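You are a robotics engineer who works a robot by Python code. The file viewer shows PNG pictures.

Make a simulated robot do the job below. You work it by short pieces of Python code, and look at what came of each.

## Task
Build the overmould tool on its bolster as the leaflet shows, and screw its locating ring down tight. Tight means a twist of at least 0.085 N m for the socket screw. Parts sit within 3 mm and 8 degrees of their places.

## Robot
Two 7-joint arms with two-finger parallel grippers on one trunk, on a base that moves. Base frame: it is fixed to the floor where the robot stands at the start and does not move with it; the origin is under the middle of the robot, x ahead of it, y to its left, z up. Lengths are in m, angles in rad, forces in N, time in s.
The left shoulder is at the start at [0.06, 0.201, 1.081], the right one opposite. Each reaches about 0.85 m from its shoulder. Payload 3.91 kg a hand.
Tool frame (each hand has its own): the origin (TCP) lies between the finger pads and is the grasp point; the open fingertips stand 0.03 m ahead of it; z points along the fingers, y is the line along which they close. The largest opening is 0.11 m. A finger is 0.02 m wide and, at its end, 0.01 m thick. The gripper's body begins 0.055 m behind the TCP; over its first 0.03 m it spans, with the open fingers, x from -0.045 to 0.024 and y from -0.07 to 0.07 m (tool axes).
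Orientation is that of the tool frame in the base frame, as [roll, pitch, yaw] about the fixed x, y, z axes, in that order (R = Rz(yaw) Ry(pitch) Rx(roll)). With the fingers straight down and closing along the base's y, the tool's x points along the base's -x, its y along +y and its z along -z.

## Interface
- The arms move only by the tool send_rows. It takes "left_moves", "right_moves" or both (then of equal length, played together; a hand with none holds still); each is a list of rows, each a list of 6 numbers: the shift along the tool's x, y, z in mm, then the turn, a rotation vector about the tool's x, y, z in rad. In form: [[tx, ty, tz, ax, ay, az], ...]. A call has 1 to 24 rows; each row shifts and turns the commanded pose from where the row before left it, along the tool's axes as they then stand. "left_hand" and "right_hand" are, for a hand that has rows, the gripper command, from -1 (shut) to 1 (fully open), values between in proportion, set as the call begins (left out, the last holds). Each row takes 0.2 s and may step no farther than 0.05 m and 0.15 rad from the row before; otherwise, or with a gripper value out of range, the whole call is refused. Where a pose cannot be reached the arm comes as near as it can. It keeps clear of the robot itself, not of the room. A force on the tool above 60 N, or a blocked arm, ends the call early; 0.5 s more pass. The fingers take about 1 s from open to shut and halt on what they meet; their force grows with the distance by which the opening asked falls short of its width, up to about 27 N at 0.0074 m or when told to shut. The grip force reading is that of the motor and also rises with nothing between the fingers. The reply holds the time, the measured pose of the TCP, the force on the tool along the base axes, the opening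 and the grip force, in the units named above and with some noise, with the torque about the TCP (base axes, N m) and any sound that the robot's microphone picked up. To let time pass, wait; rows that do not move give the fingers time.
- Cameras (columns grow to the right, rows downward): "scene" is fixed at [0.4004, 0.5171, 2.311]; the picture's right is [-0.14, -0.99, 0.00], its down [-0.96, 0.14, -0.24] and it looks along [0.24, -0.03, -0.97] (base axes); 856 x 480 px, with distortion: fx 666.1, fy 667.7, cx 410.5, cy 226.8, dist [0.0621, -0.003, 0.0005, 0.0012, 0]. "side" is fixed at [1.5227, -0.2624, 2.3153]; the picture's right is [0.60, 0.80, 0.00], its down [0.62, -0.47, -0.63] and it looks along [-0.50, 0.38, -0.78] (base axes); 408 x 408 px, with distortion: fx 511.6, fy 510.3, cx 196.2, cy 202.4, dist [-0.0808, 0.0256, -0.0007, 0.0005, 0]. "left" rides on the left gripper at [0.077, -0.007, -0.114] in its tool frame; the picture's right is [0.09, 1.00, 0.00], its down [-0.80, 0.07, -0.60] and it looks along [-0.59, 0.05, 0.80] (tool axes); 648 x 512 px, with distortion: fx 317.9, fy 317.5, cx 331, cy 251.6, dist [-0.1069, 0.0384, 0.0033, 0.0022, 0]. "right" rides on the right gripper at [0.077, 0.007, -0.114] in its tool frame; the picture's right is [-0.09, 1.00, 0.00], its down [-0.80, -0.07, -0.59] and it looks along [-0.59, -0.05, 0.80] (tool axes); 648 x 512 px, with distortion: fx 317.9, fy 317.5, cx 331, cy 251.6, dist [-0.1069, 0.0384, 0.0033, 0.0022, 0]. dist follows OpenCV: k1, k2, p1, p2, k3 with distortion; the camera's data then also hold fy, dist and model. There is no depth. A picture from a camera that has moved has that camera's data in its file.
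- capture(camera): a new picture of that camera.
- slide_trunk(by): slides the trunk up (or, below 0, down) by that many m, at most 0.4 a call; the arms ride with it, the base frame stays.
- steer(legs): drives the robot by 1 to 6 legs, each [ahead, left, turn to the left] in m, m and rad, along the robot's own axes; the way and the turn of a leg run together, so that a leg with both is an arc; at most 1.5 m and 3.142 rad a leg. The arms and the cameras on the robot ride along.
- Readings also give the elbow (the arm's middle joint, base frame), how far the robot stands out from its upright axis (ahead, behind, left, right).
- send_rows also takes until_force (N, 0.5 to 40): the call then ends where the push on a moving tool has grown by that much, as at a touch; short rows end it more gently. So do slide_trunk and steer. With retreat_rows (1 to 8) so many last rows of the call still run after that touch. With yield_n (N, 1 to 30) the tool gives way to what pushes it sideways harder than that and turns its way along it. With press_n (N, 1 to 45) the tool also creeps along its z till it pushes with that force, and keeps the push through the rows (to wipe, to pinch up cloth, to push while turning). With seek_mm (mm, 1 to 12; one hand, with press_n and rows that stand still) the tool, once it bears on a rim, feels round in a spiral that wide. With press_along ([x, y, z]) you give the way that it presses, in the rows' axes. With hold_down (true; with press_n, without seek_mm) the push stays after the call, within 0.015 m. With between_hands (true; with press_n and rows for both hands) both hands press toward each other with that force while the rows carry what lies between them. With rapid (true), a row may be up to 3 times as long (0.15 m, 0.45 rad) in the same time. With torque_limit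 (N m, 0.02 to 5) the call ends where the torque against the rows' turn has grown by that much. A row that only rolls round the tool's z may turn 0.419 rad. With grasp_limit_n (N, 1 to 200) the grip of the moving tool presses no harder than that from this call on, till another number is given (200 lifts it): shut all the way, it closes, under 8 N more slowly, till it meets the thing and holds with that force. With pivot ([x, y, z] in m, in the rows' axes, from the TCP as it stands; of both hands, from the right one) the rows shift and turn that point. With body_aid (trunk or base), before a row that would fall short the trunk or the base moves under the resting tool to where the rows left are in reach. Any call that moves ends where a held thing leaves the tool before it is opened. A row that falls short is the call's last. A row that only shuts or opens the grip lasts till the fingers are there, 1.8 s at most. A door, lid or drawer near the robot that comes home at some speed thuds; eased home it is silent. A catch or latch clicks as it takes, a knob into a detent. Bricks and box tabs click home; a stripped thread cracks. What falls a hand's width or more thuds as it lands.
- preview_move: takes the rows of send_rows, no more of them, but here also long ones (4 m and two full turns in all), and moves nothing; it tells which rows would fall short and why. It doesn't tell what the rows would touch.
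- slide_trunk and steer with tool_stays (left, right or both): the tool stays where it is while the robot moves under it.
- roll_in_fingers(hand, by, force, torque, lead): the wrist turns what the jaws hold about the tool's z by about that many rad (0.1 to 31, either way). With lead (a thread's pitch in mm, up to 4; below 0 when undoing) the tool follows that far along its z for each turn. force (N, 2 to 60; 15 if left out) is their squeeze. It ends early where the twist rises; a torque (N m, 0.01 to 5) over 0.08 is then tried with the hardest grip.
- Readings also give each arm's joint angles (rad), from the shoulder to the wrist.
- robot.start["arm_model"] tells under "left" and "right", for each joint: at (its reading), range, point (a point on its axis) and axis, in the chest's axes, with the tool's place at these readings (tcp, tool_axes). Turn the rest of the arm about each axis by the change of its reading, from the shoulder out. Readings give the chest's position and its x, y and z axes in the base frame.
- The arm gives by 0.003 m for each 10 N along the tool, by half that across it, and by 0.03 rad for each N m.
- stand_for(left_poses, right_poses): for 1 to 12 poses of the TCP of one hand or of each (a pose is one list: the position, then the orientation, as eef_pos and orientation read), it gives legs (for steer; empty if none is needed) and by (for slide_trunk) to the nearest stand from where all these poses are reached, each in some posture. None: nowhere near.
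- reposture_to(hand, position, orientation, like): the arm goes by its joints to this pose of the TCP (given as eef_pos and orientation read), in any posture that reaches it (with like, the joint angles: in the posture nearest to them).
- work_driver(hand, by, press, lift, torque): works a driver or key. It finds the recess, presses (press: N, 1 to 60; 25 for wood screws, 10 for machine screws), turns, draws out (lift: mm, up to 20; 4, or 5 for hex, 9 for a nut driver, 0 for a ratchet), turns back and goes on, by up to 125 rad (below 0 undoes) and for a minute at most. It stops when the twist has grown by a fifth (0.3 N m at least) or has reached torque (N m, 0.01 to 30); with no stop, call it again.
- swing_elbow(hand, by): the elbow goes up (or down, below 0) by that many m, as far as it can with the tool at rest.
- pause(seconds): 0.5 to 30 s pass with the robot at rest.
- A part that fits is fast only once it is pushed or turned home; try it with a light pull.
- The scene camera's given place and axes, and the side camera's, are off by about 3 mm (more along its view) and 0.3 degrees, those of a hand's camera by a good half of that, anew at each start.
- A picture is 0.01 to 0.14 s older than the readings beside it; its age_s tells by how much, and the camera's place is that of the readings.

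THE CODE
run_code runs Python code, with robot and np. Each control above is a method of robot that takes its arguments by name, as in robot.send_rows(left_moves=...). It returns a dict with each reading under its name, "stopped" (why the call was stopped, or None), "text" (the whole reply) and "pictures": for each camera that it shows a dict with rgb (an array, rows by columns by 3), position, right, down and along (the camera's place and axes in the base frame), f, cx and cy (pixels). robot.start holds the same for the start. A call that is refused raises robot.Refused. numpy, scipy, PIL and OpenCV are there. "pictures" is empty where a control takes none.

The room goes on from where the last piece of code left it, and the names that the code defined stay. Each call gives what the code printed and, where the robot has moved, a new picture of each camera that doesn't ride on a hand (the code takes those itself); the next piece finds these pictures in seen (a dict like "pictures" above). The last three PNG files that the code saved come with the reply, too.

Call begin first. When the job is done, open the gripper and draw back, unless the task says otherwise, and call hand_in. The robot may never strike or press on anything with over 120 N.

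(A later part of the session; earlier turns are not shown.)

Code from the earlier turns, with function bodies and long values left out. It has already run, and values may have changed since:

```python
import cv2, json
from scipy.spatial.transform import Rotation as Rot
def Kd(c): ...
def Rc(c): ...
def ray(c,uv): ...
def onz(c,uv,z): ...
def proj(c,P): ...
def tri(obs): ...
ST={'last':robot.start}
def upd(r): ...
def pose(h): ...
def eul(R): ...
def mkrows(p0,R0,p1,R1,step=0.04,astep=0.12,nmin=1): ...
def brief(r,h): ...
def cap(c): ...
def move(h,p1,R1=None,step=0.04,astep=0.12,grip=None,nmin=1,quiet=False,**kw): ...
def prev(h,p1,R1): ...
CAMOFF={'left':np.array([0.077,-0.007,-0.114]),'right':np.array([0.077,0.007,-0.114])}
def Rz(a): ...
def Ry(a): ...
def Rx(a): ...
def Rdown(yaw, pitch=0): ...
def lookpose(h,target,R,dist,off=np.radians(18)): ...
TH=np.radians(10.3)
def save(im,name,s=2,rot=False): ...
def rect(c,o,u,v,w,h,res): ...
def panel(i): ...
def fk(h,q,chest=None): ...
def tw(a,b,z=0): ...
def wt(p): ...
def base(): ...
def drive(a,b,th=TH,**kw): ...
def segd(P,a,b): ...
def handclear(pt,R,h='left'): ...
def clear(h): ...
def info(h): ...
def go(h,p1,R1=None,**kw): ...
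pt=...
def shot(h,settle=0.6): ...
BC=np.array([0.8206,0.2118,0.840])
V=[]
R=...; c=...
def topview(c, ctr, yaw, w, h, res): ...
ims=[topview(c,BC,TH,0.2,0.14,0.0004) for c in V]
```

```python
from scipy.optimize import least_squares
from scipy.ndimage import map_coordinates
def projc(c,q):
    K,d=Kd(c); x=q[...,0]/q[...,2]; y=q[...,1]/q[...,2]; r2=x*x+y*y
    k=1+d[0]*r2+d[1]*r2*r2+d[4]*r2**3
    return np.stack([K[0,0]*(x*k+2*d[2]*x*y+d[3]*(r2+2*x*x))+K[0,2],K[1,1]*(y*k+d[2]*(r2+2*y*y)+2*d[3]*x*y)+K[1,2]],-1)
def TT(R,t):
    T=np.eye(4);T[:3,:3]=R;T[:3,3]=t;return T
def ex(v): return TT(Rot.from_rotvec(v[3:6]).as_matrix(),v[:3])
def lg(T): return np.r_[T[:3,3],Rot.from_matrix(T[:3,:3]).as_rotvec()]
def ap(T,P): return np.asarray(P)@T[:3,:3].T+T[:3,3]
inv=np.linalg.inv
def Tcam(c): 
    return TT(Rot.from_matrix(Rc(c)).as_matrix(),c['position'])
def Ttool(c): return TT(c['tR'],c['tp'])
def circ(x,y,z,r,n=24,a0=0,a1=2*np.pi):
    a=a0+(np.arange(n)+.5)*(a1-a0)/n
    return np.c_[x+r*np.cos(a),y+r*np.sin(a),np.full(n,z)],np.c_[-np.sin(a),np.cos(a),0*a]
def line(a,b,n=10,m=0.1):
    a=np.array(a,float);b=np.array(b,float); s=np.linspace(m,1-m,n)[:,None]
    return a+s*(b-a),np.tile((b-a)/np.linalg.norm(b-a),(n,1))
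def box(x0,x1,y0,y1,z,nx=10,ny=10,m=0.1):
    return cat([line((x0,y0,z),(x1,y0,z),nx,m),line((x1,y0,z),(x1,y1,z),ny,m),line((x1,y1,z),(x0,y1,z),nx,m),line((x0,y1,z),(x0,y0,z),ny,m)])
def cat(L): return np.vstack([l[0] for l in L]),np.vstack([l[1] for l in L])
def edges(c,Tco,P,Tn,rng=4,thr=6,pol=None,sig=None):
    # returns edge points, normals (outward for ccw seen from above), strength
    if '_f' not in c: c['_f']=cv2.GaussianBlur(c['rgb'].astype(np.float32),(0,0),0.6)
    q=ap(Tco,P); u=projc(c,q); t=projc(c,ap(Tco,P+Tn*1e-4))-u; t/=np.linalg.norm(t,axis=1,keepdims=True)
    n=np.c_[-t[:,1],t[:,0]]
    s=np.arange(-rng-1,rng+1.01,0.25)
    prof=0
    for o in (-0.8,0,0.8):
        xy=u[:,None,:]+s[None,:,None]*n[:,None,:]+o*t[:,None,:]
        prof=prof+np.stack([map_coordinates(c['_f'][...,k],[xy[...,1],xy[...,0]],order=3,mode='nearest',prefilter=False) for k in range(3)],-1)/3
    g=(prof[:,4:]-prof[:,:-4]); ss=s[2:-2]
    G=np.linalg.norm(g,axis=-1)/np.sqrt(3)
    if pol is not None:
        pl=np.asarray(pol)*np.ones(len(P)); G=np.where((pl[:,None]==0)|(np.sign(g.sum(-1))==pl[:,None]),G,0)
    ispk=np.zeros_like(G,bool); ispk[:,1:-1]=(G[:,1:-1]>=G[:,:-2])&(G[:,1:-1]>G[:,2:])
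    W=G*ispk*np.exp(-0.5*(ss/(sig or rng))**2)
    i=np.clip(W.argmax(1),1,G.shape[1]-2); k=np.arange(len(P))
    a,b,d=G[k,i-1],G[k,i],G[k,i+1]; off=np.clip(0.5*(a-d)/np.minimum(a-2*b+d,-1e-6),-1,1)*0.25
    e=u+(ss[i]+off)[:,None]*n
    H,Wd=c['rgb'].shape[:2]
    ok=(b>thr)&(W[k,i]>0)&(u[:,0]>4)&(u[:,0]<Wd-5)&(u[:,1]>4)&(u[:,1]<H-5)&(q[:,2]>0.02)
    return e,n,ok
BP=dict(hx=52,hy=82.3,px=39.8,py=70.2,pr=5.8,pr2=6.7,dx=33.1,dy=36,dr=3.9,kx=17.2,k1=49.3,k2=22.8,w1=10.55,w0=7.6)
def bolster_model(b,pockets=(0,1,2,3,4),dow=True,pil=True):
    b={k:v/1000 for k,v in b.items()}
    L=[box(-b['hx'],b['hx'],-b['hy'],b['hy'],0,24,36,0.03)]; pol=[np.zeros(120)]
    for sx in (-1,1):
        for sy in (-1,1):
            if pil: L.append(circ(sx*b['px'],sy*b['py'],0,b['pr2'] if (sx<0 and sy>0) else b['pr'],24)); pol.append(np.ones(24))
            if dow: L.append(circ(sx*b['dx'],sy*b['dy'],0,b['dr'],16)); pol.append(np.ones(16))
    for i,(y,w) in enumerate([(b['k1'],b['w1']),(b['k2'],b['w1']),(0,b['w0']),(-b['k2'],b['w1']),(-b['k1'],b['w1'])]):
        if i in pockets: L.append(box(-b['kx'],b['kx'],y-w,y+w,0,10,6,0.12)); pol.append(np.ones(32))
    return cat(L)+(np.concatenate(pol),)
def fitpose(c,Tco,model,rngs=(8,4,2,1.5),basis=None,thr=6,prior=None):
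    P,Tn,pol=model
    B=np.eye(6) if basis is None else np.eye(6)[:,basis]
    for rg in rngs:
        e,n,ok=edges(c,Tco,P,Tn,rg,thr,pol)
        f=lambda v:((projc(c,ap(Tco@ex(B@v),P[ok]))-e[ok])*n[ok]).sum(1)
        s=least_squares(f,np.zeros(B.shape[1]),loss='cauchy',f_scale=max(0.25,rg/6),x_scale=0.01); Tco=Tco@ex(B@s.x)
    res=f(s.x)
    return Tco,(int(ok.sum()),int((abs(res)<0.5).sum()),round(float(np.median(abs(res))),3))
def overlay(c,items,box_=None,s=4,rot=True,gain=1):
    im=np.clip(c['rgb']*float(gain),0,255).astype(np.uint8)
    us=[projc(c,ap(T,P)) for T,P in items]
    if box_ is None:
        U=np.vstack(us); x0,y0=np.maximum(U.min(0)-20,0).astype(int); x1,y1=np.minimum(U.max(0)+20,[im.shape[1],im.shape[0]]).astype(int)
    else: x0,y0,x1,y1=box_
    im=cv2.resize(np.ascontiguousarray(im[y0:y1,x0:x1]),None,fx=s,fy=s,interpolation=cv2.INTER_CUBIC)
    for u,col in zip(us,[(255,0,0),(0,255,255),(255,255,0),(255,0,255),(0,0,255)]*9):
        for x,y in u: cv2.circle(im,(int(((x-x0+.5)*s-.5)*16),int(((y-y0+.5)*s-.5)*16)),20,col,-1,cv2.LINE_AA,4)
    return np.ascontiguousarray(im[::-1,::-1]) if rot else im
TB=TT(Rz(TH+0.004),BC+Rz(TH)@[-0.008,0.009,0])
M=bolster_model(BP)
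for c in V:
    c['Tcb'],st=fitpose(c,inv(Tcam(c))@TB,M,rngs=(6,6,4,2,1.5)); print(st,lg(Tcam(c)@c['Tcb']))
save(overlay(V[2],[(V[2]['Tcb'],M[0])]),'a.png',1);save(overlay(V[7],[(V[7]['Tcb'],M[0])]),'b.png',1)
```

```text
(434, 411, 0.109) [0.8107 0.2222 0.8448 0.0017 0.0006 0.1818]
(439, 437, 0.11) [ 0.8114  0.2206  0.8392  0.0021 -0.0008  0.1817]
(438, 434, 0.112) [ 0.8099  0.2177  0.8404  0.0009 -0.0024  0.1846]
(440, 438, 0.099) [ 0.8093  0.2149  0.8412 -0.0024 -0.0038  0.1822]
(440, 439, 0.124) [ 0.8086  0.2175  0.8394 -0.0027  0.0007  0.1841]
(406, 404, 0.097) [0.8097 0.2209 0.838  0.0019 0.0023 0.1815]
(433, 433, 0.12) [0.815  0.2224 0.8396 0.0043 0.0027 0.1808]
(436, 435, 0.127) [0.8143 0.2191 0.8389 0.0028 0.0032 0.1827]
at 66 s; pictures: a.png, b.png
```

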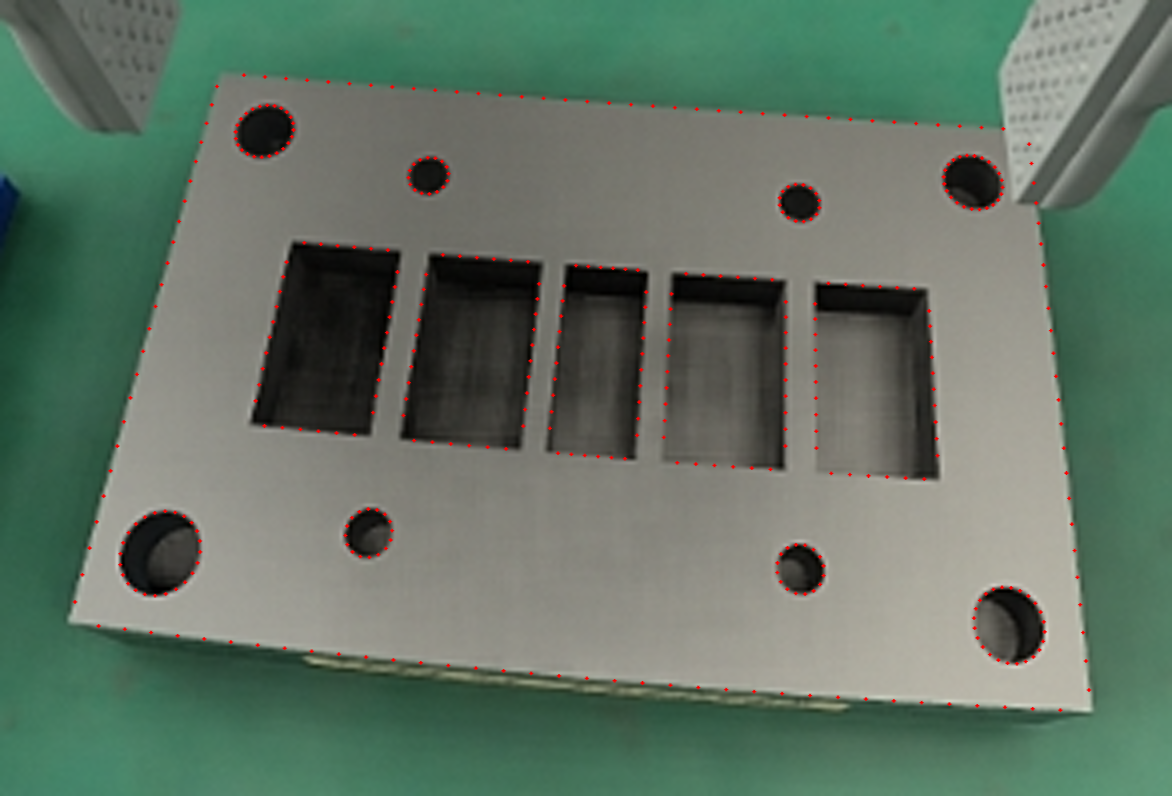

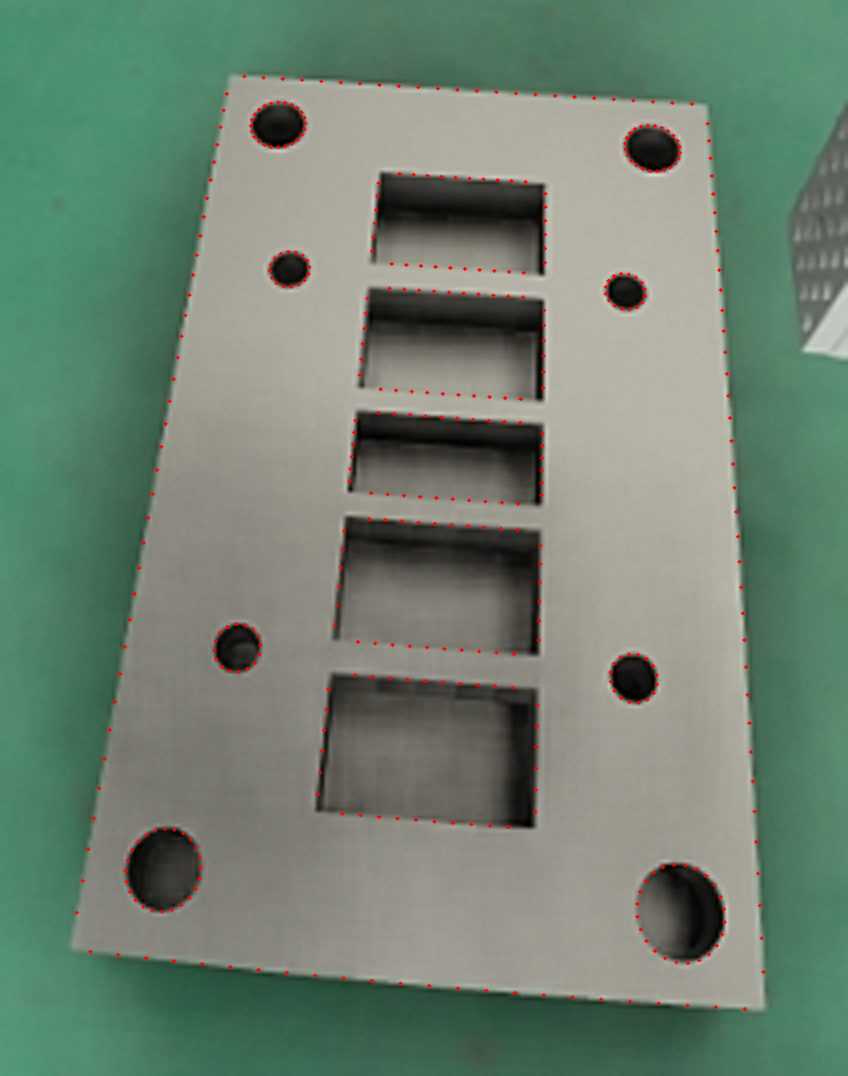

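```python
keys=[k for k in BP if k!='py']
def refine_model(V,BP):
    M=bolster_model(BP); obs=[edges(c,c['Tcb'],M[0],M[1],1.5,6,M[2]) for c in V]
    def f(x):
        b=dict(BP); b.update(dict(zip(keys,x[:len(keys)]*1000))); P=bolster_model(b)[0]; out=[]
        for i,(c,(e,n,ok)) in enumerate(zip(V,obs)):
            v=x[len(keys)+6*i:len(keys)+6*i+6]
            out.append(((projc(c,ap(c['Tcb']@ex(v),P[ok]))-e[ok])*n[ok]).sum(1))
        return np.concatenate(out)
    s=least_squares(f,np.r_[[BP[k]/1000 for k in keys],np.zeros(6*len(V))],loss='cauchy',f_scale=0.2,x_scale=0.01)
    for i,c in enumerate(V): c['Tcb']=c['Tcb']@ex(s.x[len(keys)+6*i:len(keys)+6*i+6])
    b=dict(BP); b.update(dict(zip(keys,s.x[:len(keys)]*1000))); print(np.median(abs(s.fun))); return b
BP=refine_model(V,BP); print({k:round(v,2) for k,v in BP.items()})
X0=np.array([[0.0883,-0.8012,-0.5918],[0.9961,0.0713,0.0522],[0.0003,-0.594,0.8045]]); X0=TT(Rot.from_matrix(X0).as_matrix(),CAMOFF['left'])
def handeye(V,Tf,fixs=False):
    def f(x):
        out=[]
        for c in V:
            Tcb=c['Tcb'].copy(); Tcb[:3,3]*=1+x[12]
            e=lg(inv(TB@ex(x[6:12]))@Tf(c)@ex(x[:6])@Tcb); out.append(np.r_[e[:3]*1000,e[3:]*200])
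        return np.r_[np.concatenate(out),x[12]*(1e5 if fixs else 1)]
    s=least_squares(f,np.zeros(13),x_scale=0.01); print('X',s.x[:6],'scale',s.x[12],'TB',lg(TB@ex(s.x[6:12]))); print(s.fun[:-1].reshape(-1,6).round(2)); return s.x
x1=handeye(V,Tcam); x2=handeye(V,lambda c:Ttool(c)@X0)
for c in V: print(lg(inv(Ttool(c)@X0)@Tcam(c))*1000)
```

```text
0.05946727084657763
{'hx': np.float64(52.2), 'hy': np.float64(82.57), 'px': np.float64(39.84), 'py': 70.2, 'pr': np.float64(5.7), 'pr2': np.float64(6.7), 'dx': np.float64(33.2), 'dy': np.float64(36.04), 'dr': np.float64(3.79), 'kx': np.float64(17.24), 'k1': np.float64(49.32), 'k2': np.float64(22.77), 'w1': np.float64(10.6), 'w0': np.float64(7.74)}
X [-0.002   0.0003 -0.0026 -0.0013 -0.0022  0.0054] scale 0.049863339150245614 TB [0.8132 0.2164 0.8302 0.0012 0.0003 0.1769]
[[ 0.31 -0.35  0.26 -0.09  0.27 -0.2 ]
 [ 0.27  1.2  -0.48  0.01 -0.09 -0.24]
 [-0.2  -0.06  0.77  0.12 -0.14  0.39]
 [-0.3  -0.32  0.98 -0.09 -0.29 -0.01]
 [ 0.69 -0.04  0.24 -0.08  0.32  0.44]
 [-0.36 -0.24 -0.44  0.32  0.16 -0.15]
 [ 0.47  0.6  -0.43  0.09 -0.3  -0.25]
 [-0.88 -0.8  -0.9  -0.28  0.06  0.01]]
X [-0.002   0.0014 -0.0048 -0.0008  0.0034  0.0002] scale 0.053791300088114696 TB [0.8126 0.2153 0.8308 0.0009 0.0014 0.1848]
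[[ 0.13 -0.55  0.63 -0.28  0.33 -0.24]
 [-0.67 -0.17  0.21  0.3  -0.18  0.07]
 [ 0.22  0.89  0.65  0.49  0.23  0.18]
 [ 0.2  -0.7  -0.77 -0.36  0.02  0.24]
 [ 0.64  0.66 -0.55 -0.12 -0.27  0.18]
 [-0.86  0.43 -0.15  0.15  0.28 -0.25]
 [ 0.11 -0.86 -0.32  0.01 -0.26  0.17]
 [ 0.24  0.28  0.3  -0.19 -0.15 -0.35]]
[ 1.6712  0.5308  0.0121 -0.1033  2.379   2.0012]
[ 3.788   0.059  -0.2253 -0.7196 -0.6179  1.9437]
[ 0.9993  0.1914 -1.0236 -2.2353 -0.0411 -0.8583]
[ 1.8135  1.6643 -1.8634 -2.4145 -0.2362  1.8369]
[ 0.9672  1.958  -0.6461  2.5087  0.8374 -0.6933]
[ 1.7461  0.4544 -0.3384  0.1692  0.5111  0.4893]
[ 2.2481 -1.018  -2.4897  1.131  -0.9647  2.4428]
[ 0.0792 -0.2025  0.1047  0.1805  2.0186 -0.3102]
at 66 s; pictures: none, as the robot has not moved
```

```python
def rescale(s):
    global BP
    BP={k:v*s for k,v in BP.items()}
    for c in V: c['Tcb'][:3,3]*=s
rescale(1.052); TB=TB@ex((x1[6:12]+x2[6:12])/2); BC=TB[:3,3].copy()
M=bolster_model(BP)
def bview(h,yaw,pit,dist,off,roll=0,tgt=None,store=None):
    R=Rdown(TH+yaw,pit)@Rx(roll); pp=lookpose(h,BC if tgt is None else tgt,R,dist,np.radians(off))
    r=go(h,pp,R,quiet=True); c=shot(h)
    c['Tcb'],st=fitpose(c,inv(Tcam(c))@TB,M,rngs=(7,5,3,1.5)); print(st,np.round((c['tp']-pp)*1000,1),'q4',c['q'][3],clear(h))
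    if store is not None: store.append(c)
    return c
for a in [(-1.57,0.3,0.21,15),(-1.57,0.45,0.3,15),(-1.2,0.5,0.36,12),(-0.8,0.4,0.4,15),(-0.6,0.2,0.33,22),(-0.7,0.3,0.2,18),(-2.0,0.2,0.3,24),(-2.4,0.1,0.3,28),(-1.3,0.3,0.27,30),(-0.9,0.2,0.28,10)]:
    bview('left',*a,store=V)
BP=refine_model(V,BP)
x1=handeye(V,Tcam); x2=handeye(V,lambda c:Ttool(c)@X0)
E=np.array([lg(inv(Ttool(c)@X0)@Tcam(c))*1000 for c in V]); print(E.mean(0),E.std(0))
```

```text
(370, 370, 0.069) [-0.5  0.7  0.9] q4 0.974 [0.057 0.085 0.147]
(440, 440, 0.073) [ 0.9 -1.5  0.8] q4 1.206 [0.084 0.113 0.131]
(440, 440, 0.066) [ 0.4  1.9 -1.6] q4 1.588 [0.147 0.15  0.083]
(440, 440, 0.073) [ 0.  -2.  -0.2] q4 1.751 [0.189 0.149 0.049]
(440, 420, 0.06) [-1.5 -0.1  2.2] q4 1.47 [0.159 0.131 0.039]
(412, 411, 0.045) [-0.3 -0.7 -1.9] q4 1.203 [0.098 0.094 0.113]
(440, 440, 0.075) [3.5 2.2 1.1] q4 0.763 [0.066 0.097 0.175]
(435, 434, 0.056) [-0.2 -0.  -0.9] q4 0.384 [0.047 0.07  0.21 ]
(440, 440, 0.056) [-2.2  0.  -0.3] q4 1.384 [0.095 0.106 0.12 ]
(395, 395, 0.05) [ 0.7 -0.1  0.9] q4 1.04 [0.111 0.141 0.12 ]
0.057987261901975666
X [-0.0029  0.0007 -0.0039 -0.0012  0.0021  0.0002] scale 0.001471039879315269 TB [0.8131 0.2161 0.8309 0.0012 0.0003 0.1836]
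[[ 0.68 -0.3  -0.23  0.05  0.2  -0.16]
 [ 0.17  1.35 -0.62  0.1  -0.16 -0.22]
 [-0.19 -0.03  0.62  0.16 -0.17  0.4 ]
 [-0.14 -0.25  0.8  -0.09 -0.28 -0.  ]
 [ 0.57 -0.04 -0.01 -0.37  0.29  0.43]
 [-0.7   0.06 -0.66  0.08  0.43 -0.18]
 [ 0.32  1.1  -0.65  0.18 -0.1  -0.26]
 [-0.99 -0.41 -1.03 -0.22 -0.01  0.03]
 [ 0.09  0.09 -0.53  0.13 -0.28 -0.23]
 [ 0.75 -0.65  0.37  0.11 -0.08  0.27]
 [ 0.22  0.45 -0.27 -0.12 -0.15  0.07]
 [-0.35 -0.09  0.39  0.07  0.09 -0.04]
 [-0.42 -0.16  0.76 -0.03  0.3  -0.24]
 [-0.5   0.29  0.46 -0.01  0.06 -0.09]
 [-0.02 -0.54  0.23  0.3  -0.03 -0.01]
 [ 0.01  0.58 -0.47 -0.21  0.14  0.1 ]
 [ 0.24 -0.67  0.66  0.22 -0.31  0.01]
 [ 0.25 -0.77  0.16 -0.36  0.07  0.14]]
X [-0.002   0.0008 -0.0036 -0.0017  0.0024 -0.0003] scale 0.0015173266526403266 TB [0.8131 0.2151 0.8296 0.0007 0.0005 0.1843]
[[ 0.09 -0.78  0.73 -0.43  0.38 -0.14]
 [-0.73 -0.25  0.17  0.1  -0.12  0.14]
 [ 0.35  1.08  0.6   0.34  0.13  0.24]
 [ 0.32 -0.19 -0.8  -0.37 -0.16  0.3 ]
 [ 1.06  0.83 -0.42 -0.25 -0.37  0.2 ]
 [-0.74  0.    0.06 -0.04  0.4  -0.24]
 [-0.47 -1.31 -0.19 -0.07  0.08  0.19]
 [-0.32  0.08  0.29 -0.28  0.21 -0.29]
 [-0.35  0.63  0.24  0.26 -0.39  0.46]
 [-0.3  -0.63  0.89  0.32  0.05 -0.11]
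 [ 0.86  0.51 -0.74 -0.06  0.07 -0.23]
 [ 0.79 -0.52  0.06 -0.18 -0.07  0.22]
 [-1.19 -0.24 -0.39  0.18  0.37  0.08]
 [-0.57  0.36 -0.65  0.09 -0.05 -0.11]
 [ 1.43 -0.03  0.27 -0.01 -0.37 -0.1 ]
 [ 0.26 -0.28  0.23 -0.27 -0.07 -0.38]
 [-0.91  0.61 -0.42  0.6   0.12 -0.15]
 [ 0.4   0.12  0.04  0.05 -0.22 -0.09]]
[ 1.4706  0.7854 -0.8622 -0.4303  0.1048  0.2883] [0.9935 0.8847 0.6682 1.2935 1.3927 1.4682]
at 87 s; pictures: scene, side
```

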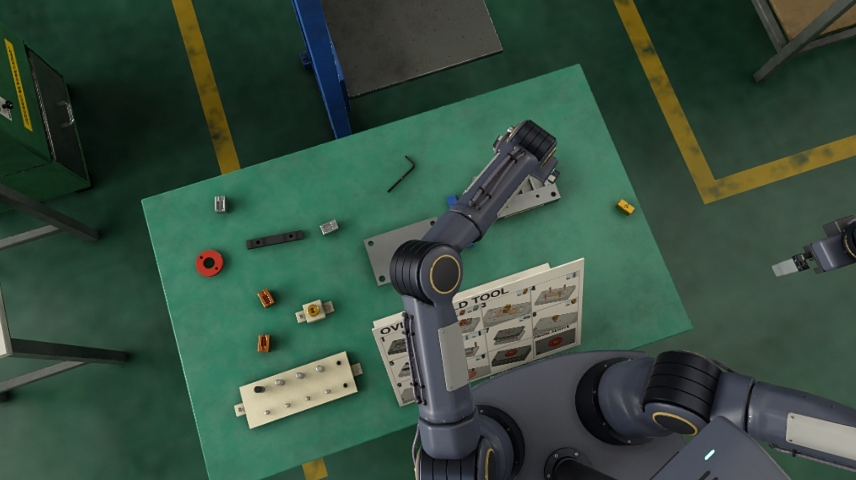

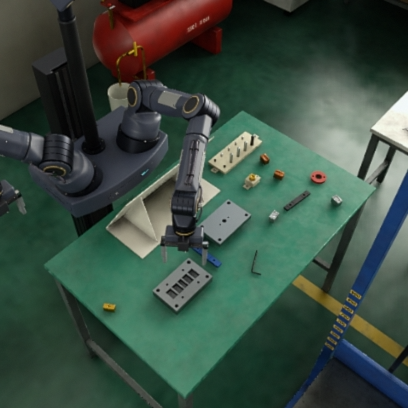

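```python
rescale(1.0015); M=bolster_model(BP); print({k:round(float(v),2) for k,v in BP.items()})
TB1=TB@ex(x1[6:12]); TB=TB@ex(x2[6:12]); 
CAL={'left':dict(X=X0@ex(x2[:6]),Xc=ex(x1[:6]),dw=TB[:3,3]-TB1[:3,3])}
yawB=(lg(TB)[5]+lg(TB1)[5])/2
TB=TT(Rz(yawB),TB[:3,3]); BC=TB[:3,3].copy(); print(BC,yawB,CAL['left'])
def setT(c,T):
    c['T']=T; c['position']=T[:3,3].copy(); c['right'],c['down'],c['along']=T[:3,0],T[:3,1],T[:3,2]
def best(c):
    if 'Traw' not in c: c['Traw']=Tcam(c)
    k=CAL[c['h']]; A=c['Traw']@k['Xc']; A[:3,3]+=k['dw']; B=Ttool(c)@k['X']
    T=A@ex(lg(inv(A)@B)/2); setT(c,T); c['Tt']=T@inv(k['X']); return c
def look(h,tgt,yaw,pit=0,dist=0.22,off=20,**kw):
    R=Rdown(TH+yaw,pit); pp=lookpose(h,tgt,R,dist,np.radians(off))
    r=go(h,pp,R,quiet=True,**kw); c=best(shot(h)); print('err',np.round((c['tp']-pp)*1000,1),'q',c['q'],clear(h)); return c
W={}
W['blue']=[look('left',tw(0.385,0.403,0.815),-1.2,0,0.25)]
W['key']=[look('left',tw(0.537,0.492,0.81),-0.2,0.45,0.25,15)]
W['plate']=[look('left',tw(0.35,0.543,0.845),-1.57,0,0.25)]
W['plate'].append(look('left',tw(0.35,0.543,0.83),-1.57,0.6,0.27,18))
save(W['key'][0]['rgb'],'a.png',2,True);save(W['plate'][0]['rgb'],'b.png',2,True);save(W['plate'][1]['rgb'],'c.png',2,True)
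```

```text
{'hx': 55.0, 'hy': 87.0, 'px': 41.97, 'py': 73.96, 'pr': 5.98, 'pr2': 7.05, 'dx': 34.97, 'dy': 37.98, 'dr': 3.97, 'kx': 18.15, 'k1': 51.98, 'k2': 23.99, 'w1': 11.16, 'w0': 8.14}
[0.8131 0.2151 0.8296] 0.18394737423350283 {'X': array([[ 0.09  , -0.8002, -0.5929,  0.0783],
       [ 0.9959,  0.0714,  0.0547, -0.0091],
       [-0.0014, -0.5954,  0.8034, -0.1174],
       [ 0.    ,  0.    ,  0.    ,  1.    ]]), 'Xc': array([[ 1.    , -0.0002,  0.0021, -0.0029],
       [ 0.0002,  1.    ,  0.0012,  0.0007],
       [-0.0021, -0.0012,  1.    , -0.0039],
       [ 0.    ,  0.    ,  0.    ,  1.    ]]), 'dw': array([ 0.    , -0.001 , -0.0013])}
err [ 2.6  0.7 -1.1] q [-0.017, 1.162, 0.599, 1.318, -0.997, 1.154, -0.257] [0.107 0.122 0.122]
err [-2.3 -1.   0.4] q [0.066, 1.035, 0.323, 1.398, -1.168, 0.572, 0.733] [0.131 0.121 0.159]
err [-0.3  1.3  0.1] q [0.332, 0.895, 0.693, 1.635, -1.021, 1.105, -0.754] [0.154 0.123 0.073]
err [-0.2  0.6 -1. ] q [0.897, 1.042, 0.974, 1.545, -0.663, 1.019, -1.389] [0.168 0.115 0.088]
at 98 s; pictures: scene, side, a.png, b.png, c.png
```

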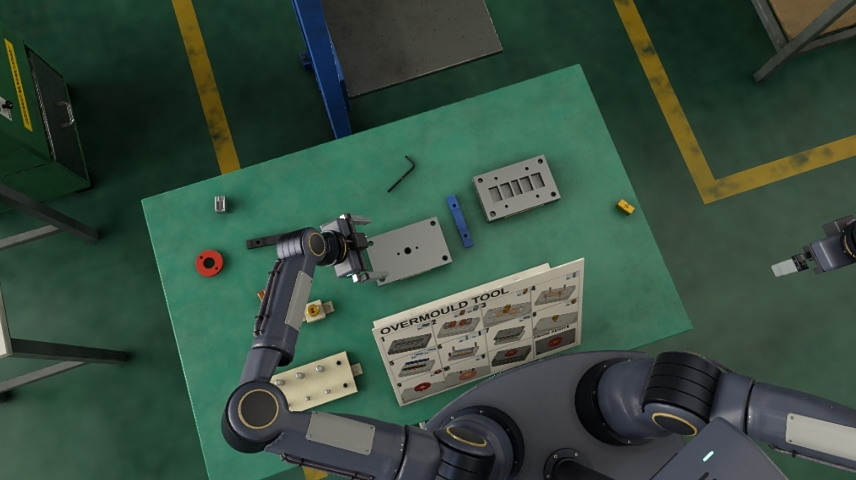

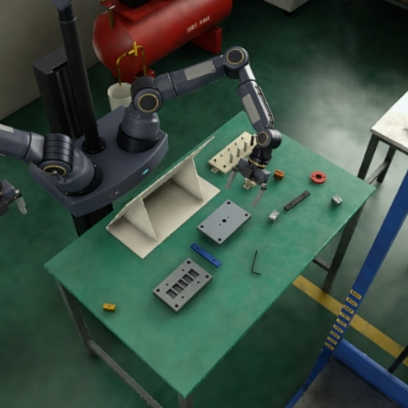

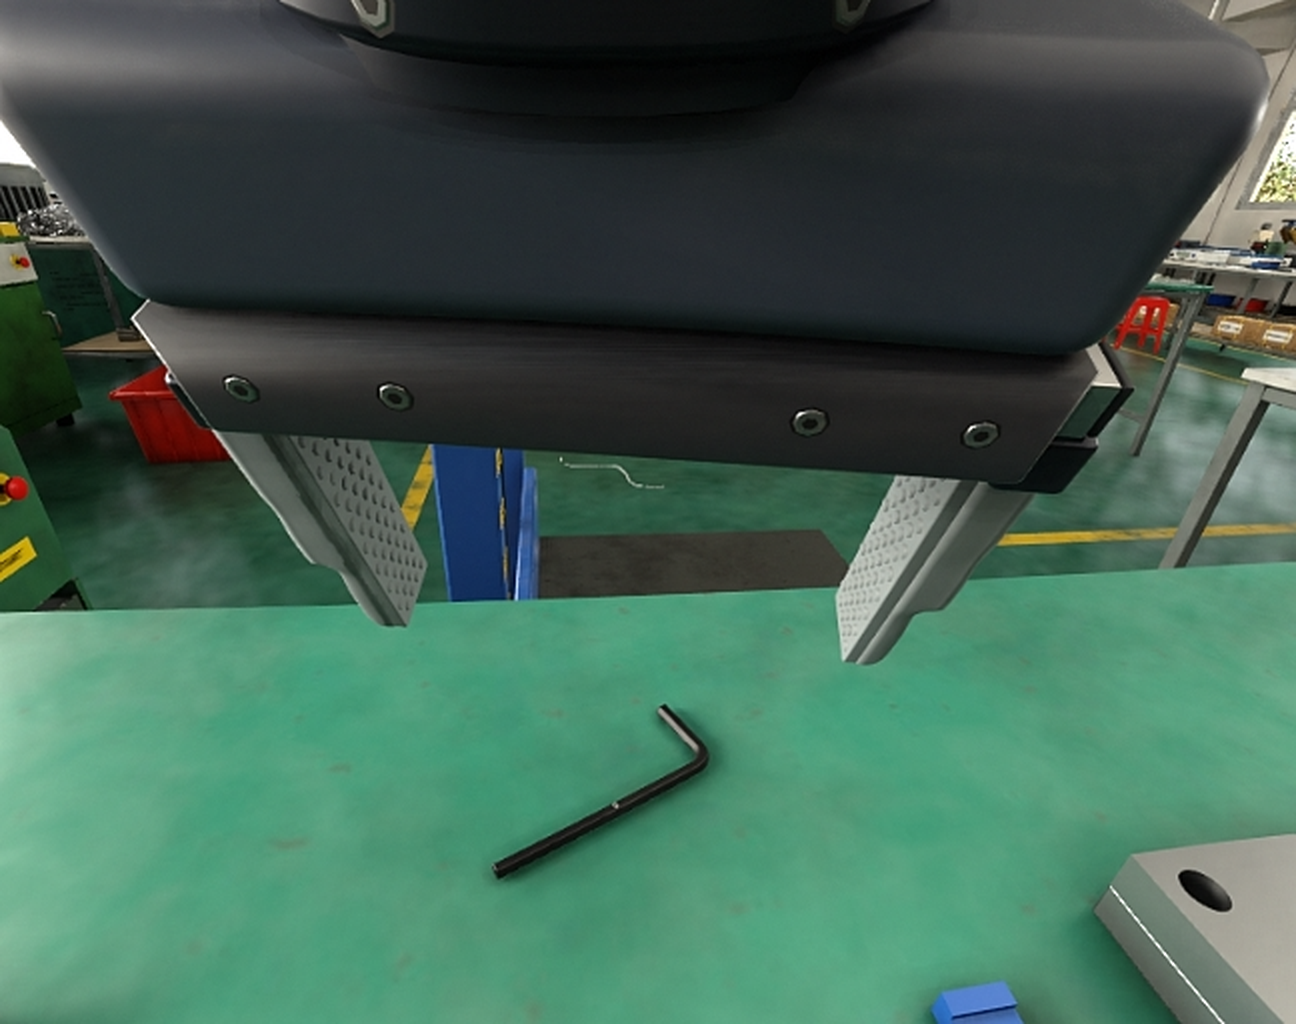

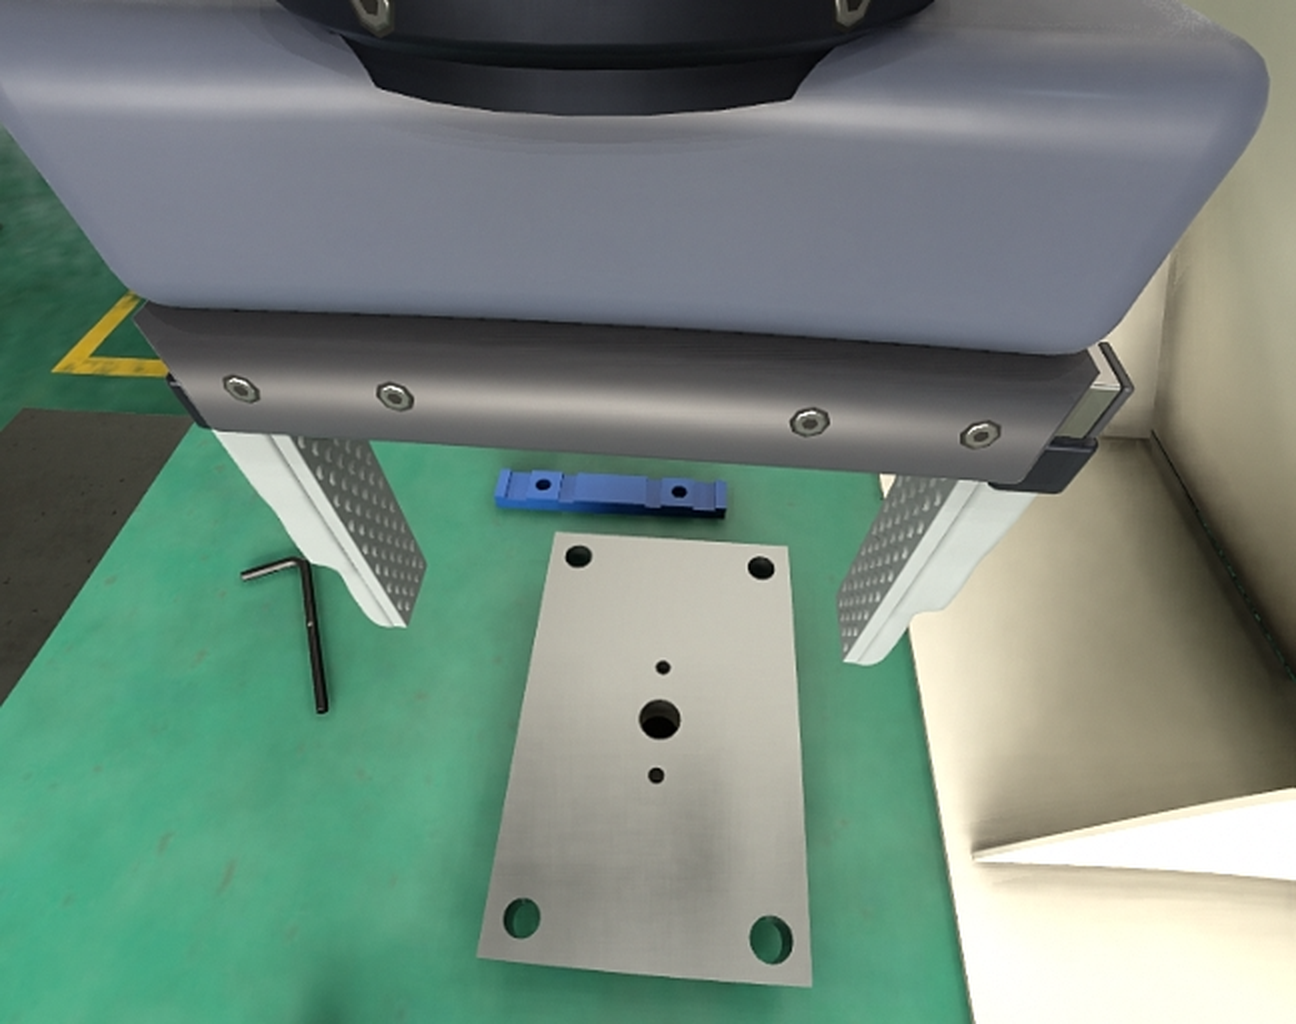

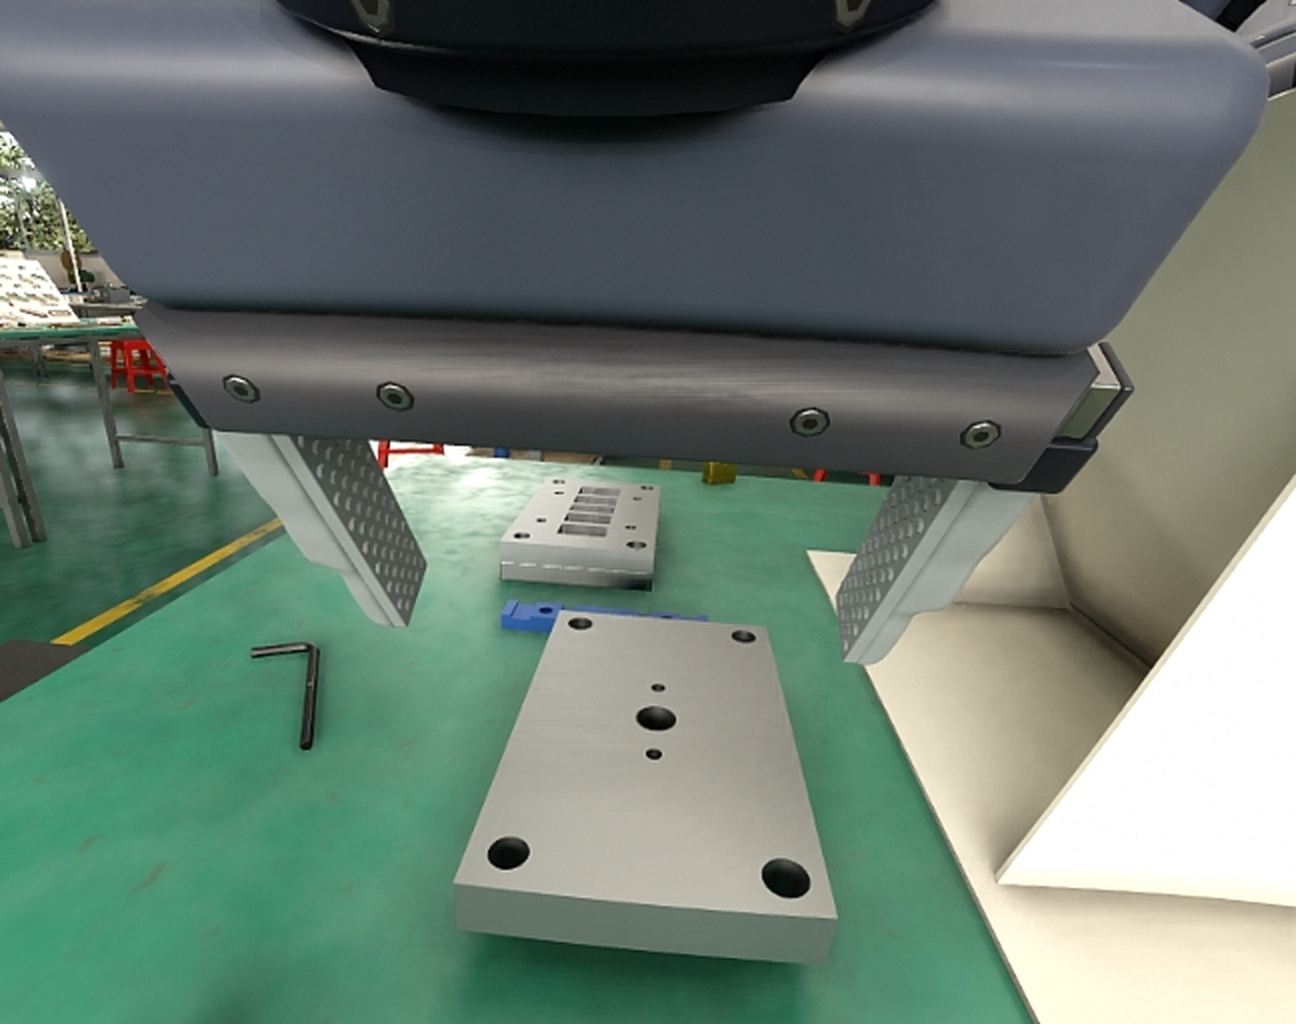

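```python
PP=dict(hx=55,hy=87,px=42,py=74,pr=6.2,pr2=7.2,cr=8,sy=21,sr=2.6)
def plate_model(b,center=True,pil=True):
    b={k:v/1000 for k,v in b.items()}
    L=[box(-b['hx'],b['hx'],-b['hy'],b['hy'],0,24,36,0.03)]; pol=[np.zeros(120)]
    if pil:
      for sx in (-1,1):
        for sy in (-1,1):
            L.append(circ(sx*b['px'],sy*b['py'],0,b['pr2'] if (sx<0 and sy>0) else b['pr'],24)); pol.append(np.ones(24))
    if center:
        L+= [circ(0,0,0,b['cr'],24),circ(0,b['sy'],0,b['sr'],12),circ(0,-b['sy'],0,b['sr'],12)]; pol.append(np.ones(48))
    return cat(L)+(np.concatenate(pol),)
def refine(cs,key,par,fn,fixed=()):
    ks=[k for k in par if k not in fixed]; Mm=fn(par); obs=[edges(c,c[key],Mm[0],Mm[1],1.5,6,Mm[2]) for c in cs]
    def f(x):
        b=dict(par); b.update(dict(zip(ks,x[:len(ks)]*1000))); P=fn(b)[0]
        return np.concatenate([((projc(c,ap(c[key]@ex(x[len(ks)+6*i:len(ks)+6*i+6]),P[ok]))-e[ok])*n[ok]).sum(1) for i,(c,(e,n,ok)) in enumerate(zip(cs,obs))])
    s=least_squares(f,np.r_[[par[k]/1000 for k in ks],np.zeros(6*len(cs))],loss='cauchy',f_scale=0.2,x_scale=0.01)
    for i,c in enumerate(cs): c[key]=c[key]@ex(s.x[len(ks)+6*i:len(ks)+6*i+6])
    b=dict(par); b.update(dict(zip(ks,(s.x[:len(ks)]*1000).tolist()))); print(np.median(abs(s.fun)),{k:round(v,2) for k,v in b.items()}); return b
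def unrot(x,y,s=2): return (648-x/s-.5,512-y/s-.5)
c0,c1=W['plate']
pts=[tri([(c0,unrot(*a)),(c1,unrot(*b))]) for a,b in [((659,719),(656,718)),((521,918),(508,852)),((771,940),(786,877)),((578,556),(580,623)),((761,568),(744,636))]]
for x in pts: print(x)
TP=TT(Rz(yawB),pts[0][0])
for c in W['plate']: c['Tcp'],st=fitpose(c,inv(c['T'])@TP,plate_model(PP)); print(st)
PP=refine(W['plate'],'Tcp',PP,plate_model,('py',));PP=refine(W['plate'],'Tcp',PP,plate_model,('py',))
for c in W['plate']: print(lg(c['T']@c['Tcp']))
print('key',tri([(W['key'][0],unrot(497,871)),(c0,unrot(322,710)),(c1,unrot(306,744))]),tri([(W['key'][0],unrot(662,708)),(c0,unrot(243,576)),(c1,unrot(253,652))]))
r=go('left',tw(0.33,0.76,1.05),Rdown(TH-0.8)); r=go('left',tw(0.30,0.80,1.17),Rdown(TH-0.3)); info('left')
r=drive(-0.15,0.72); info('left'); info('right')
```

```text
(array([0.699 , 0.4837, 0.8363]), [array([-0.3, -0. ]), array([0.3, 0. ])])
(array([0.7268, 0.5647, 0.8366]), [array([-0.5, -0. ]), array([0.5, 0.1])])
(array([0.6438, 0.5494, 0.8371]), [array([-0.2, -0. ]), array([0.3, 0. ])])
(array([0.7544, 0.4179, 0.836 ]), [array([-0.2, -0. ]), array([0.2, 0. ])])
(array([0.6709, 0.4027, 0.8363]), [array([-0.1, -0. ]), array([0.1, 0. ])])
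(264, 246, 0.073)
(264, 248, 0.056)
0.05230973309393881 {'hx': 55.06, 'hy': 87.05, 'px': 41.99, 'py': 74, 'pr': 6.16, 'pr2': 7.22, 'cr': 8.02, 'sy': 22.04, 'sr': 2.81}
0.05072240067277947 {'hx': 55.06, 'hy': 87.05, 'px': 41.99, 'py': 74, 'pr': 6.16, 'pr2': 7.22, 'cr': 8.02, 'sy': 22.03, 'sr': 2.86}
[ 0.6988  0.4843  0.838   0.0005 -0.0011  0.1842]
[0.6986 0.4844 0.8366 0.0015 0.0004 0.1857]
key (array([0.8524, 0.5105, 0.8009]), [array([-0.1,  1.1]), array([-0.8, -0.2]), array([ 0.1, -0. ])]) (array([0.9345, 0.4574, 0.8011]), [array([-0.2,  0.2]), array([-0.6, -0.3]), array([0.4, 0.2])])
left t 99.9 pos [0.6462, 0.6911, 1.051] ori [-3.139, 0.005, 2.525] F [0.3, 0.2, 0.0] T [-0.02, -0.02, 0.04] gap 0.11 gf 0.0  
left t 101.3 pos [0.6078, 0.7246, 1.1711] ori [3.138, 0.001, 3.02] F [0.0, -1.0, -0.3] T [0.03, -0.04, -0.02] gap 0.11 gf 0.1  
left q [0.773, 0.325, 0.693, 1.424, -0.56, 1.443, -0.344] elbow(t) [-0.0097  0.7851  1.4143] tcp(t) [0.299  0.799  1.1711] trunk 0.005 clear [0.214 0.288 0.131]
base [-0.1471  0.7142] hd 0.0042 stop None t 103.5 trunk [-0.585, 0.005]
left q [0.773, 0.325, 0.693, 1.424, -0.56, 1.443, -0.347] elbow(t) [-0.0142  1.0948  1.4152] tcp(t) [0.297  1.1073 1.1711] trunk 0.005 clear [0.313 0.489 0.393]
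right q [-0.757, -0.703, -0.808, 1.785, -0.869, 1.81, -0.159] elbow(t) [-0.2473  0.2808  1.3328] tcp(t) [0.0521 0.2322 1.2   ] trunk 0.005 clear [0.215 0.305 0.159]
at 103 s; pictures: scene, side
```

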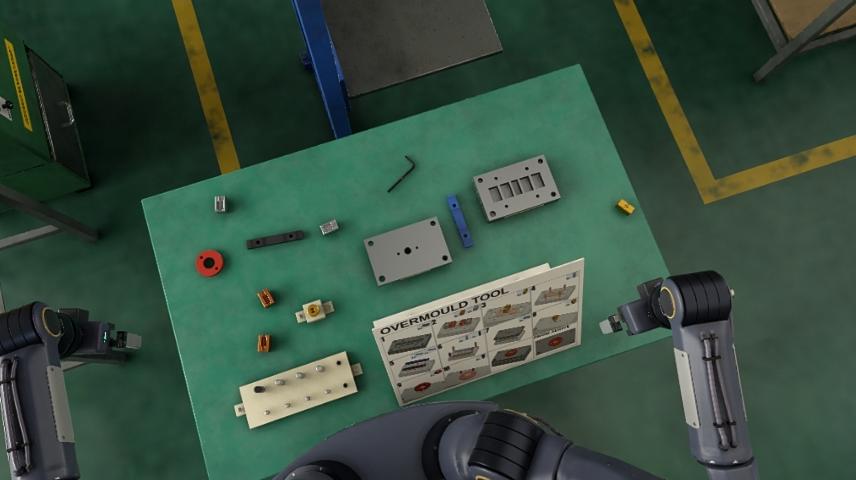

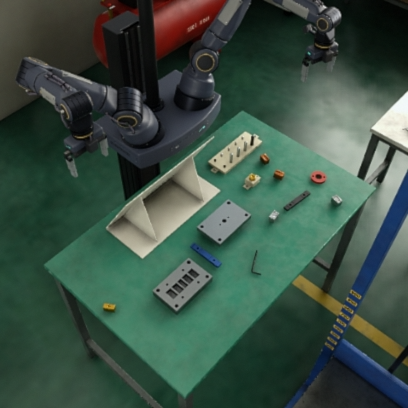

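```python
S0=robot.start['pictures']['scene']
G={}
for n,uv,z in [('steel1',(221,204),.82),('steel2',(330,227),.82),('cu1',(266,298),.82),('cu2',(264,343),.82),('black',(275,240),.81),('blue',(460,221),.81),('rack',(298,390),.815),('ring',(209,263),.81),('sprue',(313,310),.83),('gold',(625,207),.82)]:
    G[n]=onz(S0,[uv],z+0.011)[0]+[-0.0065,0.003,-0.011]
r=go('left',tw(0.35,0.92,1.05),Rdown(TH))
W['steel1']=[look('left',G['steel1'],0,0.4,0.22,15)]
W['ring']=[look('left',G['ring'],0,0,0.22,20)]
W['black']=[look('left',G['black'],0,0,0.22,20)]
W['steel2']=[look('left',G['steel2'],-0.8,0,0.21,20)]
W['cu1']=[look('left',G['cu1'],0,0,0.21,20)]
W['cu2']=[look('left',G['cu2'],0,0,0.21,20)]
ims=[topview(W[n][0],G[n]+[0,0,0.003],TH,0.07,0.07,0.00014) for n in ['steel1','steel2','cu1','cu2']]
save(np.vstack([np.hstack(ims[:2]),np.hstack(ims[2:])]),'a.png',1)
save(W['black'][0]['rgb'],'b.png',2,True);save(W['cu2'][0]['rgb'],'c.png',2,True)
```

```text
left t 105.2 pos [0.6373, 0.8553, 1.0503] ori [-3.14, -0.003, -2.962] F [-0.2, 0.4, 0.4] T [-0.02, 0.02, 0.01] gap 0.11 gf 0.0  
err [-0.9 -3.1  0.1] q [0.225, 1.201, 0.452, 0.96, -1.052, 0.799, 0.469] [0.288 0.309 0.333]
err [2.3 2.3 0.9] q [0.372, 1.129, 0.492, 1.042, -0.88, 1.143, 0.276] [0.307 0.352 0.343]
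err [-2.6 -0.3 -2.9] q [0.101, 1.229, 0.469, 1.044, -0.897, 1.14, 0.567] [0.27  0.251 0.225]
err [0.8 0.  0.6] q [-0.126, 1.417, 0.578, 0.824, -0.979, 1.267, -0.072] [0.204 0.172 0.197]
err [-0.7 -1.5 -0.7] q [0.255, 0.93, 0.424, 1.651, -0.953, 0.881, 0.737] [0.311 0.223 0.197]
err [-1.2  2.4  1. ] q [0.335, 0.747, 0.368, 2.019, -1.075, 0.691, 0.878] [0.313 0.211 0.182]
at 119 s; pictures: scene, side, a.png, b.png, c.png
```

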